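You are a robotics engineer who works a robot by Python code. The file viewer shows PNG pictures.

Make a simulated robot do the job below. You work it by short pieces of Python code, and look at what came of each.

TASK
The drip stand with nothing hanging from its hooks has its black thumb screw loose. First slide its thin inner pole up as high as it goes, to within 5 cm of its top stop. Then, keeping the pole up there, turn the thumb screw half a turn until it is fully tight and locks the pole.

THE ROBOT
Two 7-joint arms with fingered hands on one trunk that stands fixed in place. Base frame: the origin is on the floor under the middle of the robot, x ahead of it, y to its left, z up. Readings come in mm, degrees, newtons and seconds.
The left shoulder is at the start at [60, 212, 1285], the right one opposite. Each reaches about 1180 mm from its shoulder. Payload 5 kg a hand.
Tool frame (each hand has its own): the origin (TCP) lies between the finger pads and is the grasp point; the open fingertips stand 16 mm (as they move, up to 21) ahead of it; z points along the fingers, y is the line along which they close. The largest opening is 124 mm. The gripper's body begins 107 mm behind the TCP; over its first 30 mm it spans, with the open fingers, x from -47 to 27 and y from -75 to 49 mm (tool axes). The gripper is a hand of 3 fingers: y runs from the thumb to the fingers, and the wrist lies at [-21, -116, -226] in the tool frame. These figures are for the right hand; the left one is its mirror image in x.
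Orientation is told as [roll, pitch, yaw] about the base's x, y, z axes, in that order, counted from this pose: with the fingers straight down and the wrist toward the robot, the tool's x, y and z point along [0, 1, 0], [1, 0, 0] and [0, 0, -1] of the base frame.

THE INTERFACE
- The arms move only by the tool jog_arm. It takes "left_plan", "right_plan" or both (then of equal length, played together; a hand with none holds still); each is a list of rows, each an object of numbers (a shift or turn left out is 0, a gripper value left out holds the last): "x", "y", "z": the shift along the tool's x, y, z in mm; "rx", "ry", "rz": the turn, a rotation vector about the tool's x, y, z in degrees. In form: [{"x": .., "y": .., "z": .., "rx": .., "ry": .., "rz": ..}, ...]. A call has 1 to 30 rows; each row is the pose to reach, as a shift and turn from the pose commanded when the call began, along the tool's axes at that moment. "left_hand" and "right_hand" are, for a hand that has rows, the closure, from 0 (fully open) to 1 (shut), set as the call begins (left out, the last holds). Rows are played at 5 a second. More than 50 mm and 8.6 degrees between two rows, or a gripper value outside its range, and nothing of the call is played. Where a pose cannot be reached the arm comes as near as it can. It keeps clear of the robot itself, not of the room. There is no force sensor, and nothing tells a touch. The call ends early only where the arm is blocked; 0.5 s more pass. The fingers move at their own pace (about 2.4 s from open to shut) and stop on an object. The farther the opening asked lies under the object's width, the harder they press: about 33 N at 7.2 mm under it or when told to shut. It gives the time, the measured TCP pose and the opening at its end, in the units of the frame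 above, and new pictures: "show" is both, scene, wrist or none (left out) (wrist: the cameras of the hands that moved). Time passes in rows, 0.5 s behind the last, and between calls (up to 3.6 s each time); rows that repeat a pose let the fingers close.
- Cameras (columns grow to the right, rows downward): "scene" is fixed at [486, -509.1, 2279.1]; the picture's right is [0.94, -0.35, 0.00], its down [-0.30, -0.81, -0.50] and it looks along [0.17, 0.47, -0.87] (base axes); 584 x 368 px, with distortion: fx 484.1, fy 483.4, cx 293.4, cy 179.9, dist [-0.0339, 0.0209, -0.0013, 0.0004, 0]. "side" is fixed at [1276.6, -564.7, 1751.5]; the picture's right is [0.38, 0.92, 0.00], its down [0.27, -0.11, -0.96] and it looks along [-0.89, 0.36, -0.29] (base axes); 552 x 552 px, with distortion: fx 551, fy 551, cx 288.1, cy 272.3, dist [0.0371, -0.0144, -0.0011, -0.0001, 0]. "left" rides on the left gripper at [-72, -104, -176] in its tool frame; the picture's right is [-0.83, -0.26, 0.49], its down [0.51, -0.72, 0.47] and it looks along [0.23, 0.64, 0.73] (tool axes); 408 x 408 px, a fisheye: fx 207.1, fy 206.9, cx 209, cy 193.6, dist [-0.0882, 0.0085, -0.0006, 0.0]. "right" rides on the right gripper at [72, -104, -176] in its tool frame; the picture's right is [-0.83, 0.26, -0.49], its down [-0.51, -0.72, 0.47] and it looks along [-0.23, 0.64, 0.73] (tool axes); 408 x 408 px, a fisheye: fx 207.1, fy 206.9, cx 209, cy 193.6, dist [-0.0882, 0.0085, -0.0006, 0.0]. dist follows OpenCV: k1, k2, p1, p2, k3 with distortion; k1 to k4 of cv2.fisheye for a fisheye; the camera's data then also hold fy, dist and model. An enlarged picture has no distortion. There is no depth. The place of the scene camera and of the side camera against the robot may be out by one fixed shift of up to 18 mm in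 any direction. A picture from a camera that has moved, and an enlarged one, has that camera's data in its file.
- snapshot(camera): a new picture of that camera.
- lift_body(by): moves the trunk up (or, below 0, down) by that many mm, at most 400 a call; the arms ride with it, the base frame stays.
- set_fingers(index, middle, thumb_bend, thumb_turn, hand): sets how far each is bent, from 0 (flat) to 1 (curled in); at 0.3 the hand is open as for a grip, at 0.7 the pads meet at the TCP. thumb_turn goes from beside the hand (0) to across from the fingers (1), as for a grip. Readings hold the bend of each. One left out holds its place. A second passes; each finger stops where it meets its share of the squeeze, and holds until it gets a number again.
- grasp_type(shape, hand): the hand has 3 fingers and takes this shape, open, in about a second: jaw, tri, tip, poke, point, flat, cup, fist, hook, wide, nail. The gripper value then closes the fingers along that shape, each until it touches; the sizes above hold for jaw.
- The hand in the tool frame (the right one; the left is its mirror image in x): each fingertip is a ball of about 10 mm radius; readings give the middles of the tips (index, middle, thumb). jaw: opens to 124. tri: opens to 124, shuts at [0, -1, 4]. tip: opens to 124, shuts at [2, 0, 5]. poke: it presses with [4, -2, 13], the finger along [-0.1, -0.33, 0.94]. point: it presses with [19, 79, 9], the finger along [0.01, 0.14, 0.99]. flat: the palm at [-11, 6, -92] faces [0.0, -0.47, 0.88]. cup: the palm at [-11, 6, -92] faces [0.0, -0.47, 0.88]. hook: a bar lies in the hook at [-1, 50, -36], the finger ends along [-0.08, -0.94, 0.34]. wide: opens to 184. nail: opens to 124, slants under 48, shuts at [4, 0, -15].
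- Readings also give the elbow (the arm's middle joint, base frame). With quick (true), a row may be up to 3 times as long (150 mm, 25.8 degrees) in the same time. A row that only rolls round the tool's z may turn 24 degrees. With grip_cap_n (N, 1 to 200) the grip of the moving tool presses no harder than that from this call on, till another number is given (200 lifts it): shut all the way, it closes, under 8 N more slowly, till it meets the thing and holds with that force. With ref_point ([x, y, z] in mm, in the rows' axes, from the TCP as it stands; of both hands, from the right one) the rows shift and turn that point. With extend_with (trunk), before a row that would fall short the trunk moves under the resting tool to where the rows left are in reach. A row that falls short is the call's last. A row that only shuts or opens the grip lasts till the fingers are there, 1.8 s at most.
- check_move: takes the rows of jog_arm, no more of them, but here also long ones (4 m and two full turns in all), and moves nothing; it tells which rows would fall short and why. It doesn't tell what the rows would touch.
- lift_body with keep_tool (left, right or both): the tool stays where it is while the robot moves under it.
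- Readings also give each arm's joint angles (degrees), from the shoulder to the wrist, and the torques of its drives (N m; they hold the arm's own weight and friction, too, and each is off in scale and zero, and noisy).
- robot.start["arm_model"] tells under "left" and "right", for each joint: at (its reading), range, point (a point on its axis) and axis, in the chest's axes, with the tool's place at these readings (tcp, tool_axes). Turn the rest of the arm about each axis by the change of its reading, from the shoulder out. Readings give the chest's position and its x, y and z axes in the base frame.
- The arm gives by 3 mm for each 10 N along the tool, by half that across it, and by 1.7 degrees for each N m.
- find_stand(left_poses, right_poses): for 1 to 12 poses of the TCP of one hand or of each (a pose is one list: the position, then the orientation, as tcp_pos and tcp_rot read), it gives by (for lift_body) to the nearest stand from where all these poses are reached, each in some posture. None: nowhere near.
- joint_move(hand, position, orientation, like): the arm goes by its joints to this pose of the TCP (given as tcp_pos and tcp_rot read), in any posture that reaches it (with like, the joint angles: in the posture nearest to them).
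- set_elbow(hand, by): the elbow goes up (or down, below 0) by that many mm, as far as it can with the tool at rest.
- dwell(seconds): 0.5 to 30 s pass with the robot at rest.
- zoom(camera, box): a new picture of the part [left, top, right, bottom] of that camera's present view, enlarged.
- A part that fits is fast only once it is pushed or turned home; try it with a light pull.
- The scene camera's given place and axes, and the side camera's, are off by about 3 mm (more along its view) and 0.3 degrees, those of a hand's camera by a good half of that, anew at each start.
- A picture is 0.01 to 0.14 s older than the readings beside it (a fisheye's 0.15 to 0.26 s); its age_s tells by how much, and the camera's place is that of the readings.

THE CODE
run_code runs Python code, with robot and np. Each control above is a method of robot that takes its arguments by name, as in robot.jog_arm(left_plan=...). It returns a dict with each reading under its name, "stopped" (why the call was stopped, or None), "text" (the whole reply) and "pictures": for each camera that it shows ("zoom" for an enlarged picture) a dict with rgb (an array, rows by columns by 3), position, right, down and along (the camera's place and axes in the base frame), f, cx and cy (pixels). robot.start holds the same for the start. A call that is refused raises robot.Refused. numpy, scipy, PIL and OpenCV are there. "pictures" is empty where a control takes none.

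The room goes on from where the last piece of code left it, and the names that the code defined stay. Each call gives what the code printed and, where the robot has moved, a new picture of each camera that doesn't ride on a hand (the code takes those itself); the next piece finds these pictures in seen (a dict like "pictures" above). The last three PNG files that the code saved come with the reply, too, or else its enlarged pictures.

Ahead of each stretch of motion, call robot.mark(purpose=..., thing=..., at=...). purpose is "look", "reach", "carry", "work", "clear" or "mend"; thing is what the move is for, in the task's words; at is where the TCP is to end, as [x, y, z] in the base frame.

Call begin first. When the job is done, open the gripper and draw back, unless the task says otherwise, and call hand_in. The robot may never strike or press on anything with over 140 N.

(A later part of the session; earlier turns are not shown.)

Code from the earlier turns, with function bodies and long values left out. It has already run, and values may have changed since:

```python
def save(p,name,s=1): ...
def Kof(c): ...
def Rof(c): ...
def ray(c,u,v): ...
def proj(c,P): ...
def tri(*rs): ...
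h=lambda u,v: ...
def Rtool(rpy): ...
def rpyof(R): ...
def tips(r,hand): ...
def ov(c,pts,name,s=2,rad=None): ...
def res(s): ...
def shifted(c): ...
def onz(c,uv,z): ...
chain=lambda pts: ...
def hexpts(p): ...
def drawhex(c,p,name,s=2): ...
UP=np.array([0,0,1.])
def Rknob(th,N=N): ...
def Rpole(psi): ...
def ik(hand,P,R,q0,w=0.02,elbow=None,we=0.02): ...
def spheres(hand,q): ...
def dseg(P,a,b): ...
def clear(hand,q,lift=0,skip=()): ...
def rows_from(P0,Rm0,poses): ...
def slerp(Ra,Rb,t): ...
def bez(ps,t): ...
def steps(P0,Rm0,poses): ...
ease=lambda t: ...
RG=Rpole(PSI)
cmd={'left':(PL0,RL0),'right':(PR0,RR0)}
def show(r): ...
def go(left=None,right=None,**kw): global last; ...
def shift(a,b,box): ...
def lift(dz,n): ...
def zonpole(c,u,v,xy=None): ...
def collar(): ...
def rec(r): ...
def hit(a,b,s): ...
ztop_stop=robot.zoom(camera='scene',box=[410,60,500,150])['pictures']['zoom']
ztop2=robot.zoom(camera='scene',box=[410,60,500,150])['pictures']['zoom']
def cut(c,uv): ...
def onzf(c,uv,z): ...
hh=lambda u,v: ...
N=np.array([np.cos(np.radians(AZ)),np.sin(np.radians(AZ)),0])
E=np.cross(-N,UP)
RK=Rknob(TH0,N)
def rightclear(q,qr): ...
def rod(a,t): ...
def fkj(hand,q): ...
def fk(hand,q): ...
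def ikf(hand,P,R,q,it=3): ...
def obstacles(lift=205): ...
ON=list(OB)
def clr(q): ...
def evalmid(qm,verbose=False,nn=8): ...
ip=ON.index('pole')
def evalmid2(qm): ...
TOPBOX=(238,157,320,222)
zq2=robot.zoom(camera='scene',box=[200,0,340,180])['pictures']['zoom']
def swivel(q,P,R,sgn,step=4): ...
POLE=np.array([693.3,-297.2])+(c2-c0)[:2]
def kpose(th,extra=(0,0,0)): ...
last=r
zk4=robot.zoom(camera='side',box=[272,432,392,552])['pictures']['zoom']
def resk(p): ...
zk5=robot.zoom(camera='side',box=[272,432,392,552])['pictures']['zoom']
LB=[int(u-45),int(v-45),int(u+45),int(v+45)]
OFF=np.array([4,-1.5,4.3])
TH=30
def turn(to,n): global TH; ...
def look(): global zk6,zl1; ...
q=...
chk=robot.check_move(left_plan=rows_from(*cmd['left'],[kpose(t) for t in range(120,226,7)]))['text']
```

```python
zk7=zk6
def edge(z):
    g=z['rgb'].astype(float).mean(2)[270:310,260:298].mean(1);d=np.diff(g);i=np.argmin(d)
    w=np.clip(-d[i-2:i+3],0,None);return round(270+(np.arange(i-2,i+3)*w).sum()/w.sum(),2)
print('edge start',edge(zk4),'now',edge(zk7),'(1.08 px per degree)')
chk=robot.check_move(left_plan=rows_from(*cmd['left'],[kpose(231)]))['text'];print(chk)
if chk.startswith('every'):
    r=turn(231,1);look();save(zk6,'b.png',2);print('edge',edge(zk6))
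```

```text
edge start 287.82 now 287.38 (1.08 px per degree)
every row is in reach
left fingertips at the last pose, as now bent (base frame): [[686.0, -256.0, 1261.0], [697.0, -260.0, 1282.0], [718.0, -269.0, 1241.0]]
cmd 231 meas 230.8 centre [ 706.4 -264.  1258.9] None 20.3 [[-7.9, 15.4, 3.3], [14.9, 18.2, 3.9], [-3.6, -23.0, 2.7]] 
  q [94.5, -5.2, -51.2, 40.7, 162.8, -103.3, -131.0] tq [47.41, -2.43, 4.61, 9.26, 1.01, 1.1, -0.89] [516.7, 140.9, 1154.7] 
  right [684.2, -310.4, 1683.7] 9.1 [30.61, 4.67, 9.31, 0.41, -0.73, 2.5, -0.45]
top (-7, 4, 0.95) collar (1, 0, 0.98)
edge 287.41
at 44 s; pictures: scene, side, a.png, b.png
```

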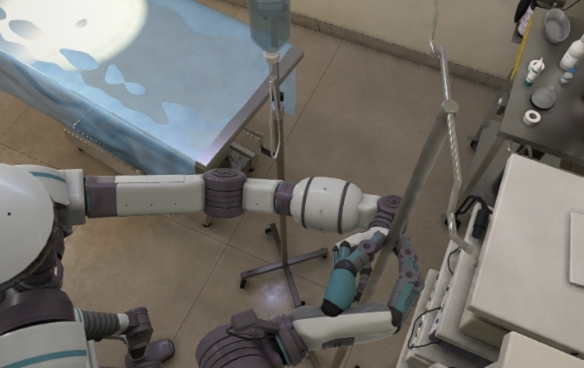

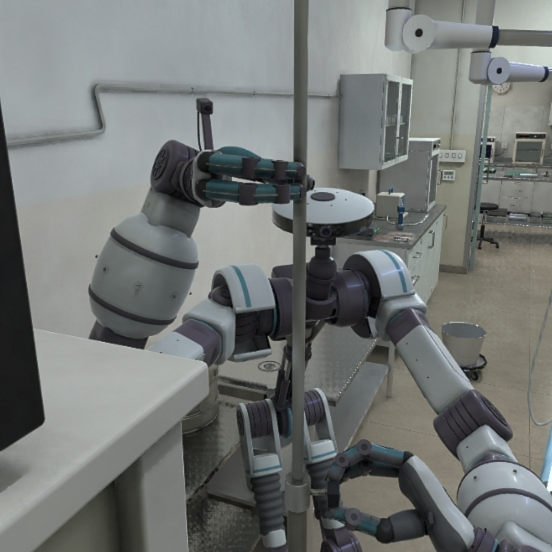

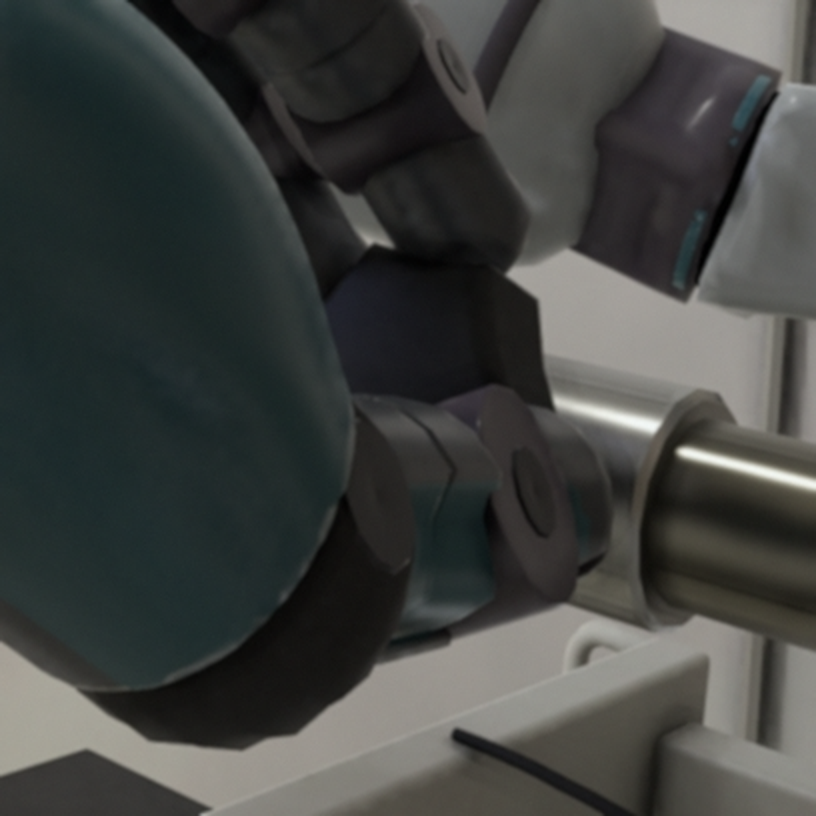

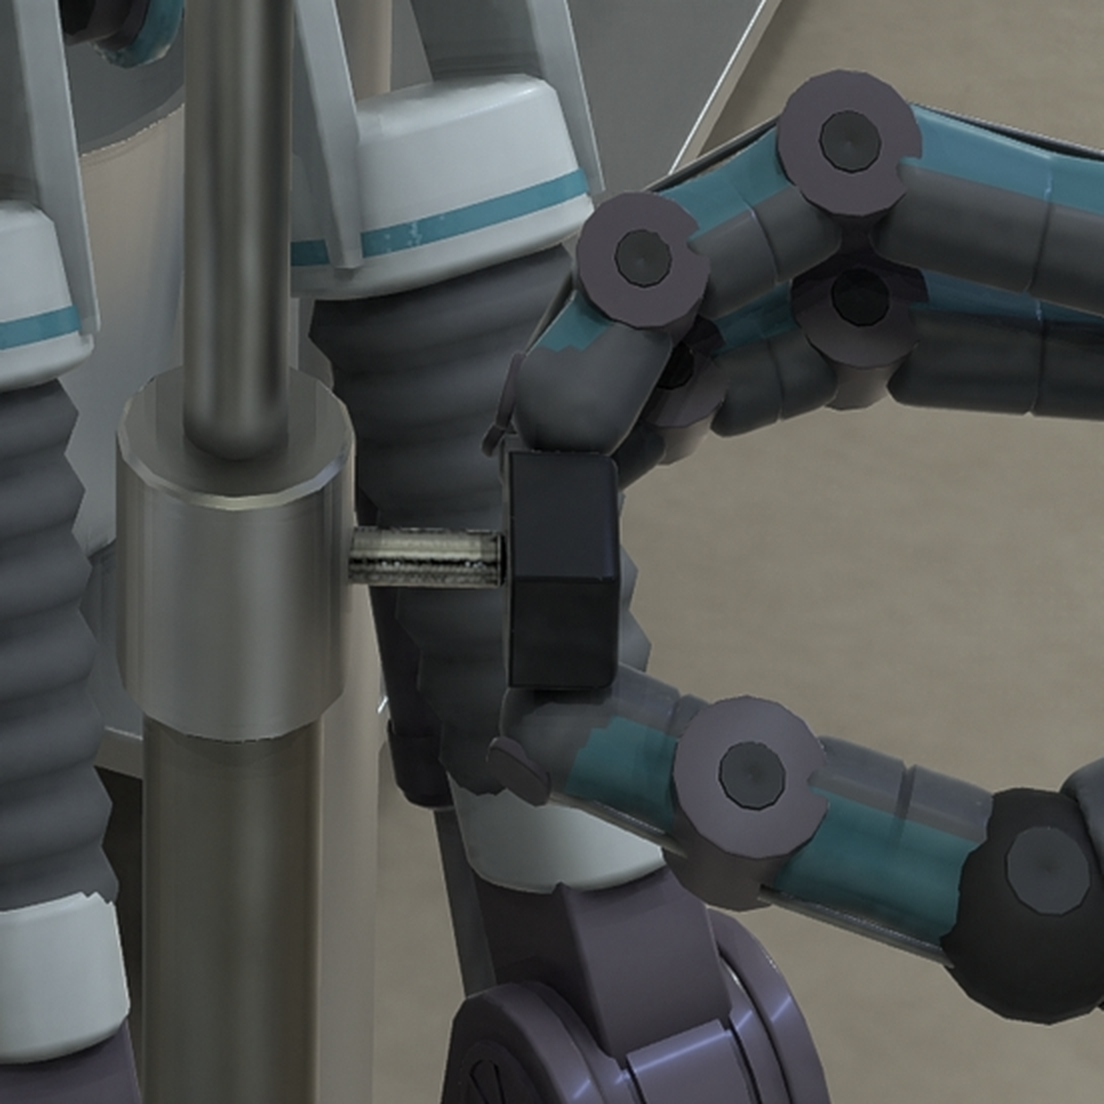

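```python
qn=np.array(last['left_joint angles']);CP=np.array(last['chest position']);CA=np.array(last['chest axes']).T
print(dict(zip(ON+['right'],clr(qn).round())))
P0,R0_=cmd['left'];Pe=P0+60*N+80*E-90*UP;Re=Rknob(195,N);n=7
out=[(P0,R0_)]*3+[(P0+10*N,R0_),(P0+25*N,R0_)]+[(bez([P0+25*N,P0+60*N-10*UP,Pe],i/n*(2-i/n)*.4+.6*i/n),slerp(R0_,Re,i/n)) for i in range(1,n+1)]
print(steps(P0,R0_,out))
q=qn.copy()
for P,R in out[2:]:
    q,e=ikf('left',P,R,q,5);c=clr(q);print(P.round(),q.round(),fk('left',q)[2][3].round(),round(e,1),'tube',round(c[:7].min()),'pole',round(c[ip]))
sg=np.array([1,1,-1,0,1,0,0.])
for i in range(14):
    q,sg,e=swivel(q,Pe,Re,sg);c=clr(q);print(q.round(),fk('left',q)[2][3].round(),round(e,1),round(c[:7].min()))
print(robot.check_move(left_plan=rows_from(P0,R0_,out))['text'])
```

```text
{'bottle': np.float64(373.0), 'neck': np.float64(322.0), 'tubeA': np.float64(96.0), 'tubeB': np.float64(201.0), 'tubeC': np.float64(56.0), 'tube2': np.float64(44.0), 'pole2': np.float64(146.0), 'hook2': np.float64(591.0), 'pole': np.float64(44.0), 'hook': np.float64(608.0), 'right': np.float64(265.0)}
(np.float64(21.59027567998345), np.float64(5.142857142857149))
[ 703. -259. 1258.] [  94.   -5.  -51.   41.  163. -103. -131.] [ 518.  142. 1153.] 0.0 tube 44 pole 45
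[ 707. -250. 1258.] [  94.   -5.  -51.   41.  163. -104. -131.] [ 519.  146. 1154.] 0.0 tube 41 pole 52
[ 713. -236. 1258.] [  95.   -4.  -51.   41.  163. -105. -130.] [ 520.  152. 1155.] 0.0 tube 35 pole 63
[ 715. -224. 1252.] [  93.   -2.  -50.   43.  164. -103. -126.] [ 517.  166. 1139.] 0.0 tube 42 pole 72
[ 712. -212. 1241.] [  90.   -0.  -48.   47.  164.  -99. -121.] [ 510.  182. 1115.] 0.0 tube 52 pole 79
[ 704. -202. 1228.] [  86.    2.  -47.   52.  164.  -95. -116.] [ 500.  201. 1088.] 0.0 tube 68 pole 81
[ 693. -193. 1213.] [  82.    4.  -47.   58.  164.  -91. -112.] [ 487.  219. 1061.] 0.0 tube 86 pole 85
[ 680. -185. 1198.] [  79.    6.  -46.   63.  164.  -87. -108.] [ 471.  237. 1035.] 0.0 tube 82 pole 90
[ 667. -178. 1182.] [  75.    8.  -46.   67.  164.  -83. -104.] [ 455.  255. 1012.] 0.0 tube 80 pole 98
[ 654. -172. 1168.] [  72.   10.  -46.   72.  164.  -80. -100.] [438. 271. 992.] 0.0 tube 81 pole 108
[  72.   10.  -46.   72.  164.  -80. -100.] [438. 271. 992.] 0.6 81
[  72.   10.  -46.   72.  164.  -80. -100.] [438. 271. 992.] 0.6 81
[  72.   10.  -46.   72.  164.  -80. -100.] [438. 271. 992.] 0.6 81
[  72.   10.  -46.   72.  164.  -80. -100.] [438. 271. 992.] 0.6 81
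[  72.   10.  -46.   72.  164.  -80. -100.] [438. 271. 992.] 0.6 81
[  72.   10.  -46.   72.  164.  -80. -100.] [438. 271. 992.] 0.6 81
[  72.   10.  -46.   72.  164.  -80. -100.] [438. 271. 992.] 0.6 81
[  72.   10.  -46.   72.  164.  -80. -100.] [438. 271. 992.] 0.6 81
[  72.   10.  -46.   72.  164.  -80. -100.] [438. 271. 992.] 0.6 81
[  72.   10.  -46.   72.  164.  -80. -100.] [438. 271. 992.] 0.6 81
[  72.   10.  -46.   72.  164.  -80. -100.] [438. 271. 992.] 0.6 81
[  72.   10.  -46.   72.  164.  -80. -100.] [438. 271. 992.] 0.6 81
[  72.   10.  -46.   72.  164.  -80. -100.] [438. 271. 992.] 0.6 81
[  72.   10.  -46.   72.  164.  -80. -100.] [438. 271. 992.] 0.6 81
every row is in reach
left fingertips at the last pose, as now bent (base frame): [[642.0, -170.0, 1181.0], [662.0, -179.0, 1189.0], [655.0, -175.0, 1145.0]]
at 44 s; pictures: scene, side
```

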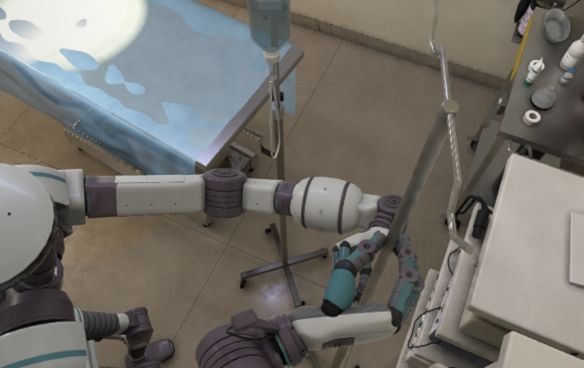

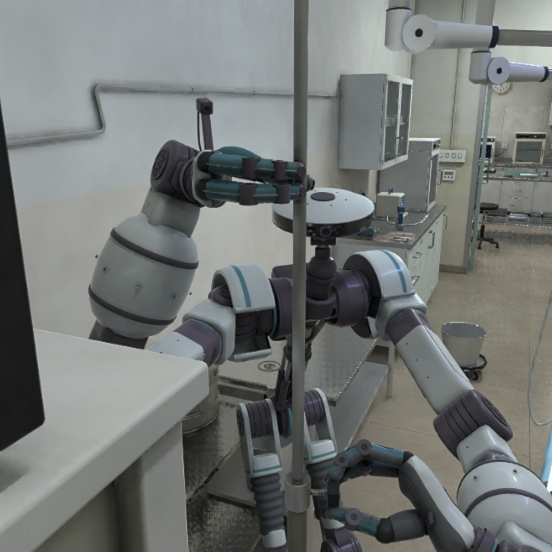

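```python
robot.mark(purpose='clear',thing='black thumb screw',at=Pe.tolist())
r=go(left=out,left_hand=0.0);show(r)
zk8=robot.zoom(camera='side',box=[272,432,392,552])['pictures']['zoom'];save(zk8,'a.png',1.5);print('edge',edge(zk8),shift(zk5,zk8,(58,200,172,372)))
zt_=robot.zoom(camera='scene',box=[410,60,500,150])['pictures']['zoom'];print('top',shift(ztop2,zt_,TOPBOX))
P0=cmd['right'][0];PRe=P0-100*RG[:,2]+[-25,0,-20]
outR=[(bez([P0,P0-55*RG[:,2],PRe],ease(i/7)),RG) for i in range(1,8)]
print(robot.check_move(right_plan=rows_from(P0,RG,outR))['text'])
q=np.array(r['right_joint angles'])
for P,R in outR:
    q,e=ikf('right',P,R,q,5);print(q.round(),clear('right',q))
```

```text
t 49.0 stopped None
left [654.3, -170.2, 1167.5] [89.5, -75.2, 156.5] open 121.8 q [68.4, 5.9, -36.8, 71.4, 154.9, -81.8, -94.5] 
   tq [37.83, -1.41, 4.01, 11.06, 0.9, 0.66, -0.71] elbow [422.6, 242.4, 968.4] tips [[-9.2, 71.4, 4.5], [16.1, 71.7, 4.8], [-0.2, -71.8, 1.2]]
right [684.2, -310.4, 1683.8] [90.0, 0.4, -45.1] open 9.1 q [102.1, 46.4, -12.5, 113.3, 48.2, -84.6, 114.8] 
   tq [31.31, 4.67, 9.48, 0.91, -1.15, 2.41, -0.42] elbow [397.2, -554.5, 1255.0] tips [[8.4, 14.9, 3.8], [-14.6, 15.4, 3.8], [-7.8, -12.7, 2.0]]
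chest [42.1, -0.5, 1292.9] [0.9206, 0.0002, -0.3905]
edge 287.34 (2, 0, 0.94)
top (-8, 4, 0.97)
every row is in reach
right fingertips at the last pose, as now bent (base frame): [[601.0, -389.0, 1671.0], [601.0, -389.0, 1647.0], [579.0, -370.0, 1654.0]]
[101.  48. -11. 114.  49. -85. 115.] [('hook', (27, 'palm')), ('pole', (33, 'fing')), ('cart', (164, 'fing'))]
[100.  49. -10. 115.  51. -85. 114.] [('hook', (30, 'fing')), ('pole', (38, 'fing')), ('cart', (164, 'fing'))]
[ 99.  50.  -7. 116.  53. -85. 114.] [('hook', (31, 'fing')), ('pole', (46, 'fing')), ('cart', (164, 'fing'))]
[ 98.  52.  -5. 118.  55. -86. 114.] [('hook', (38, 'fing')), ('pole', (58, 'fing')), ('cart', (164, 'fing'))]
[ 96.  54.  -2. 119.  57. -86. 114.] [('hook', (42, 'fing')), ('pole', (72, 'fing')), ('cart', (165, 'fing'))]
[ 94.  55.   0. 120.  59. -86. 114.] [('hook', (48, 'fing')), ('pole', (85, 'fing')), ('cart', (165, 'fing'))]
[ 93.  56.   3. 121.  60. -86. 114.] [('hook', (54, 'fing')), ('pole', (95, 'fing')), ('cart', (166, 'fing'))]
at 49 s; pictures: scene, side, a.png
```

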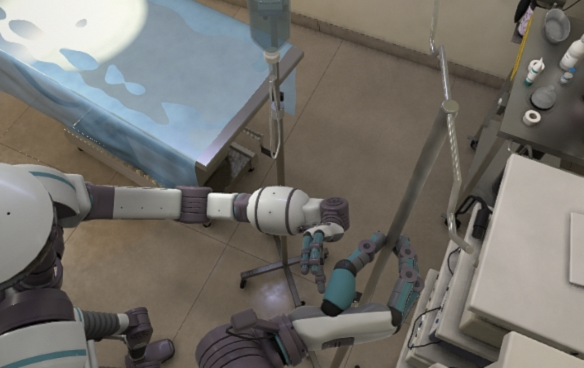

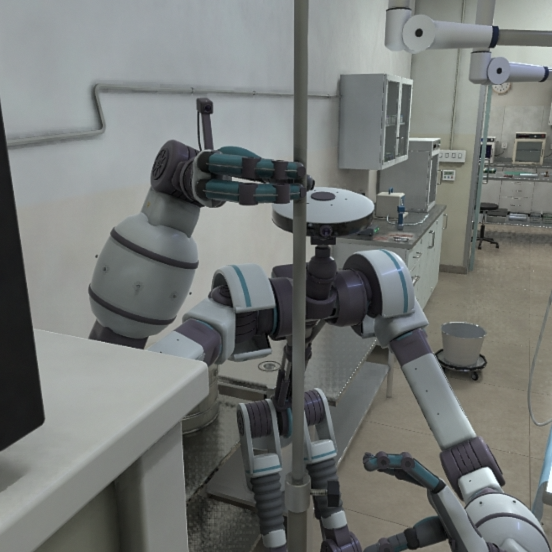

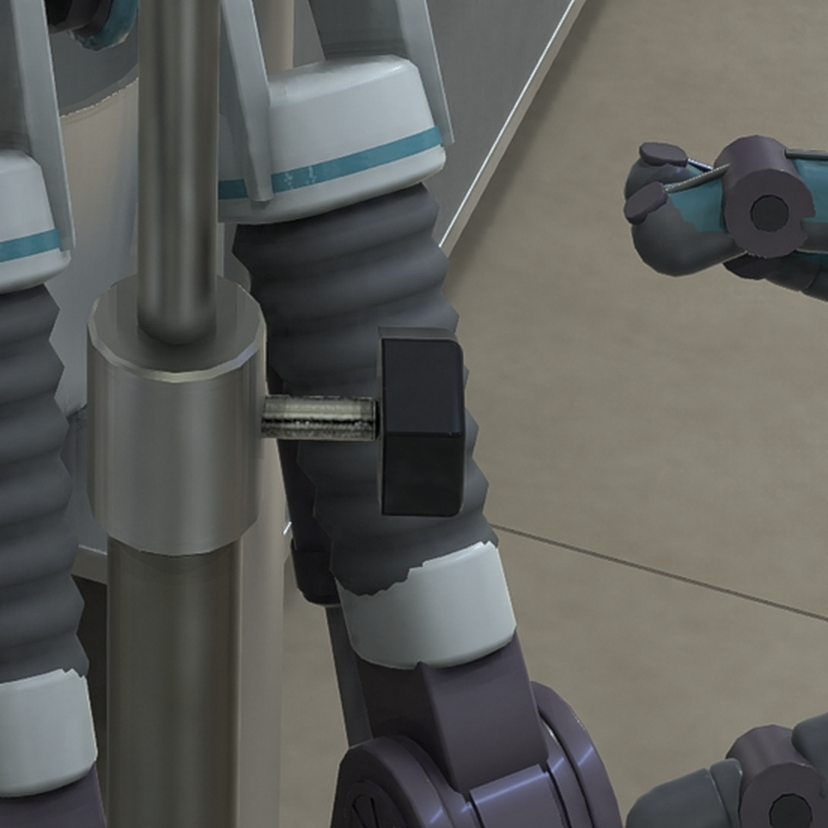

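```python
robot.mark(purpose='clear',thing='thin inner pole',at=PRe.tolist())
r=go(right=[(P0,RG)]*3+outR,right_hand=0.0);show(r)
zt_=robot.zoom(camera='scene',box=[410,60,500,150])['pictures']['zoom'];print('top',shift(ztop2,zt_,TOPBOX))
robot.dwell(seconds=2)
zt_=robot.zoom(camera='scene',box=[410,60,500,150])['pictures']['zoom'];sh=shift(ztop2,zt_,TOPBOX);print('top',sh);save(zt_,'b.png')
zk8=robot.zoom(camera='side',box=[272,432,392,552])['pictures']['zoom'];save(zk8,'a.png');print('edge',edge(zk8),shift(zk5,zk8,(58,200,172,372)))
print('top z now',zonpole(shifted(zt_),*(np.array(h(560,372))+sh[:2]),xy=POLE),'at stop',zonpole(shifted(ztop_stop),*h(571,372),xy=POLE))
zq4=robot.zoom(camera='scene',box=[200,0,340,180])['pictures']['zoom'];print('other stand',shift(zq2,zq4,(275,95,315,132)),shift(zq2,zq4,(285,255,325,300)))
```

```text
t 56.3 stopped None
left [653.9, -170.3, 1167.7] [89.8, -75.0, 156.2] open 121.8 q [68.4, 5.9, -36.8, 71.2, 154.9, -82.0, -94.6] 
   tq [37.55, -2.19, 3.83, 11.53, 0.8, 0.69, -0.64] elbow [420.9, 241.9, 970.4] tips [[-9.2, 71.4, 4.5], [16.1, 71.7, 4.8], [-0.2, -71.8, 1.2]]
right [587.1, -380.9, 1663.1] [89.8, 0.1, -45.0] open 118.6 q [92.5, 55.7, 2.7, 120.6, 59.6, -86.9, 113.2] 
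   tq [23.79, 9.72, 6.95, -2.47, -0.8, 1.84, -0.37] elbow [326.6, -606.2, 1223.4] tips [[9.1, 71.7, 4.5], [-16.1, 71.1, 4.7], [0.6, -72.2, 2.9]]
chest [41.4, -0.0, 1292.8] [0.9208, -0.0001, -0.3901]
top (-7, 4, 0.95)
top (-7, 4, 0.95)
edge 287.45 (2, 0, 0.95)
top z now [ 688.2 -310.7 1969.7] at stop [ 689.4 -312.2 1972.1]
other stand (0, 0, 0.99) (0, 0, 0.88)
at 58 s; pictures: scene, side, b.png, a.png
```

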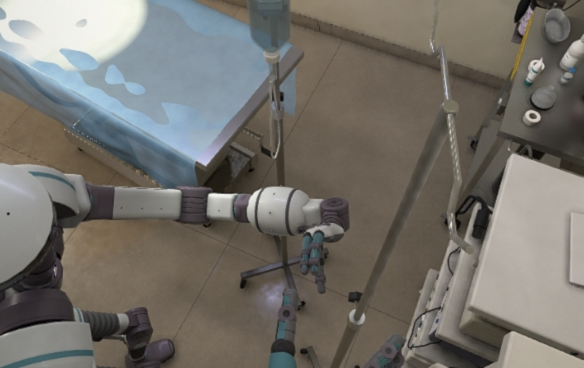

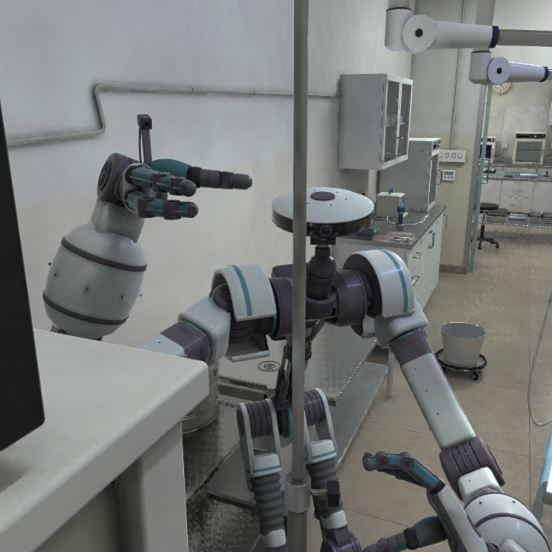

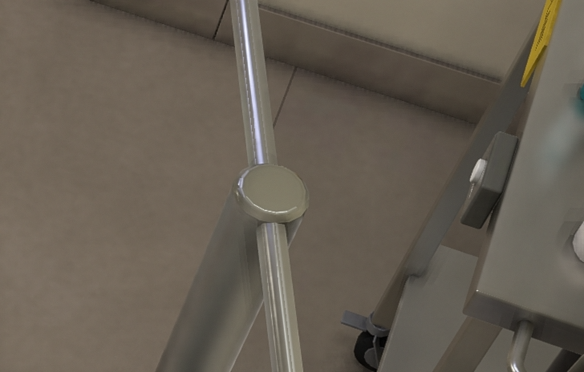

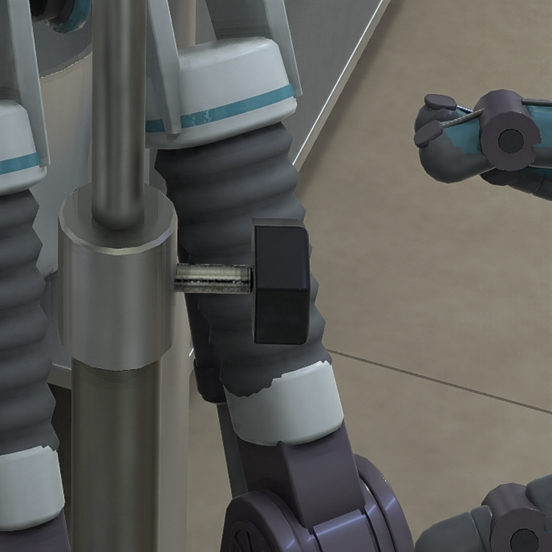

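Request:
hand_in()

```text
Handed in.
```

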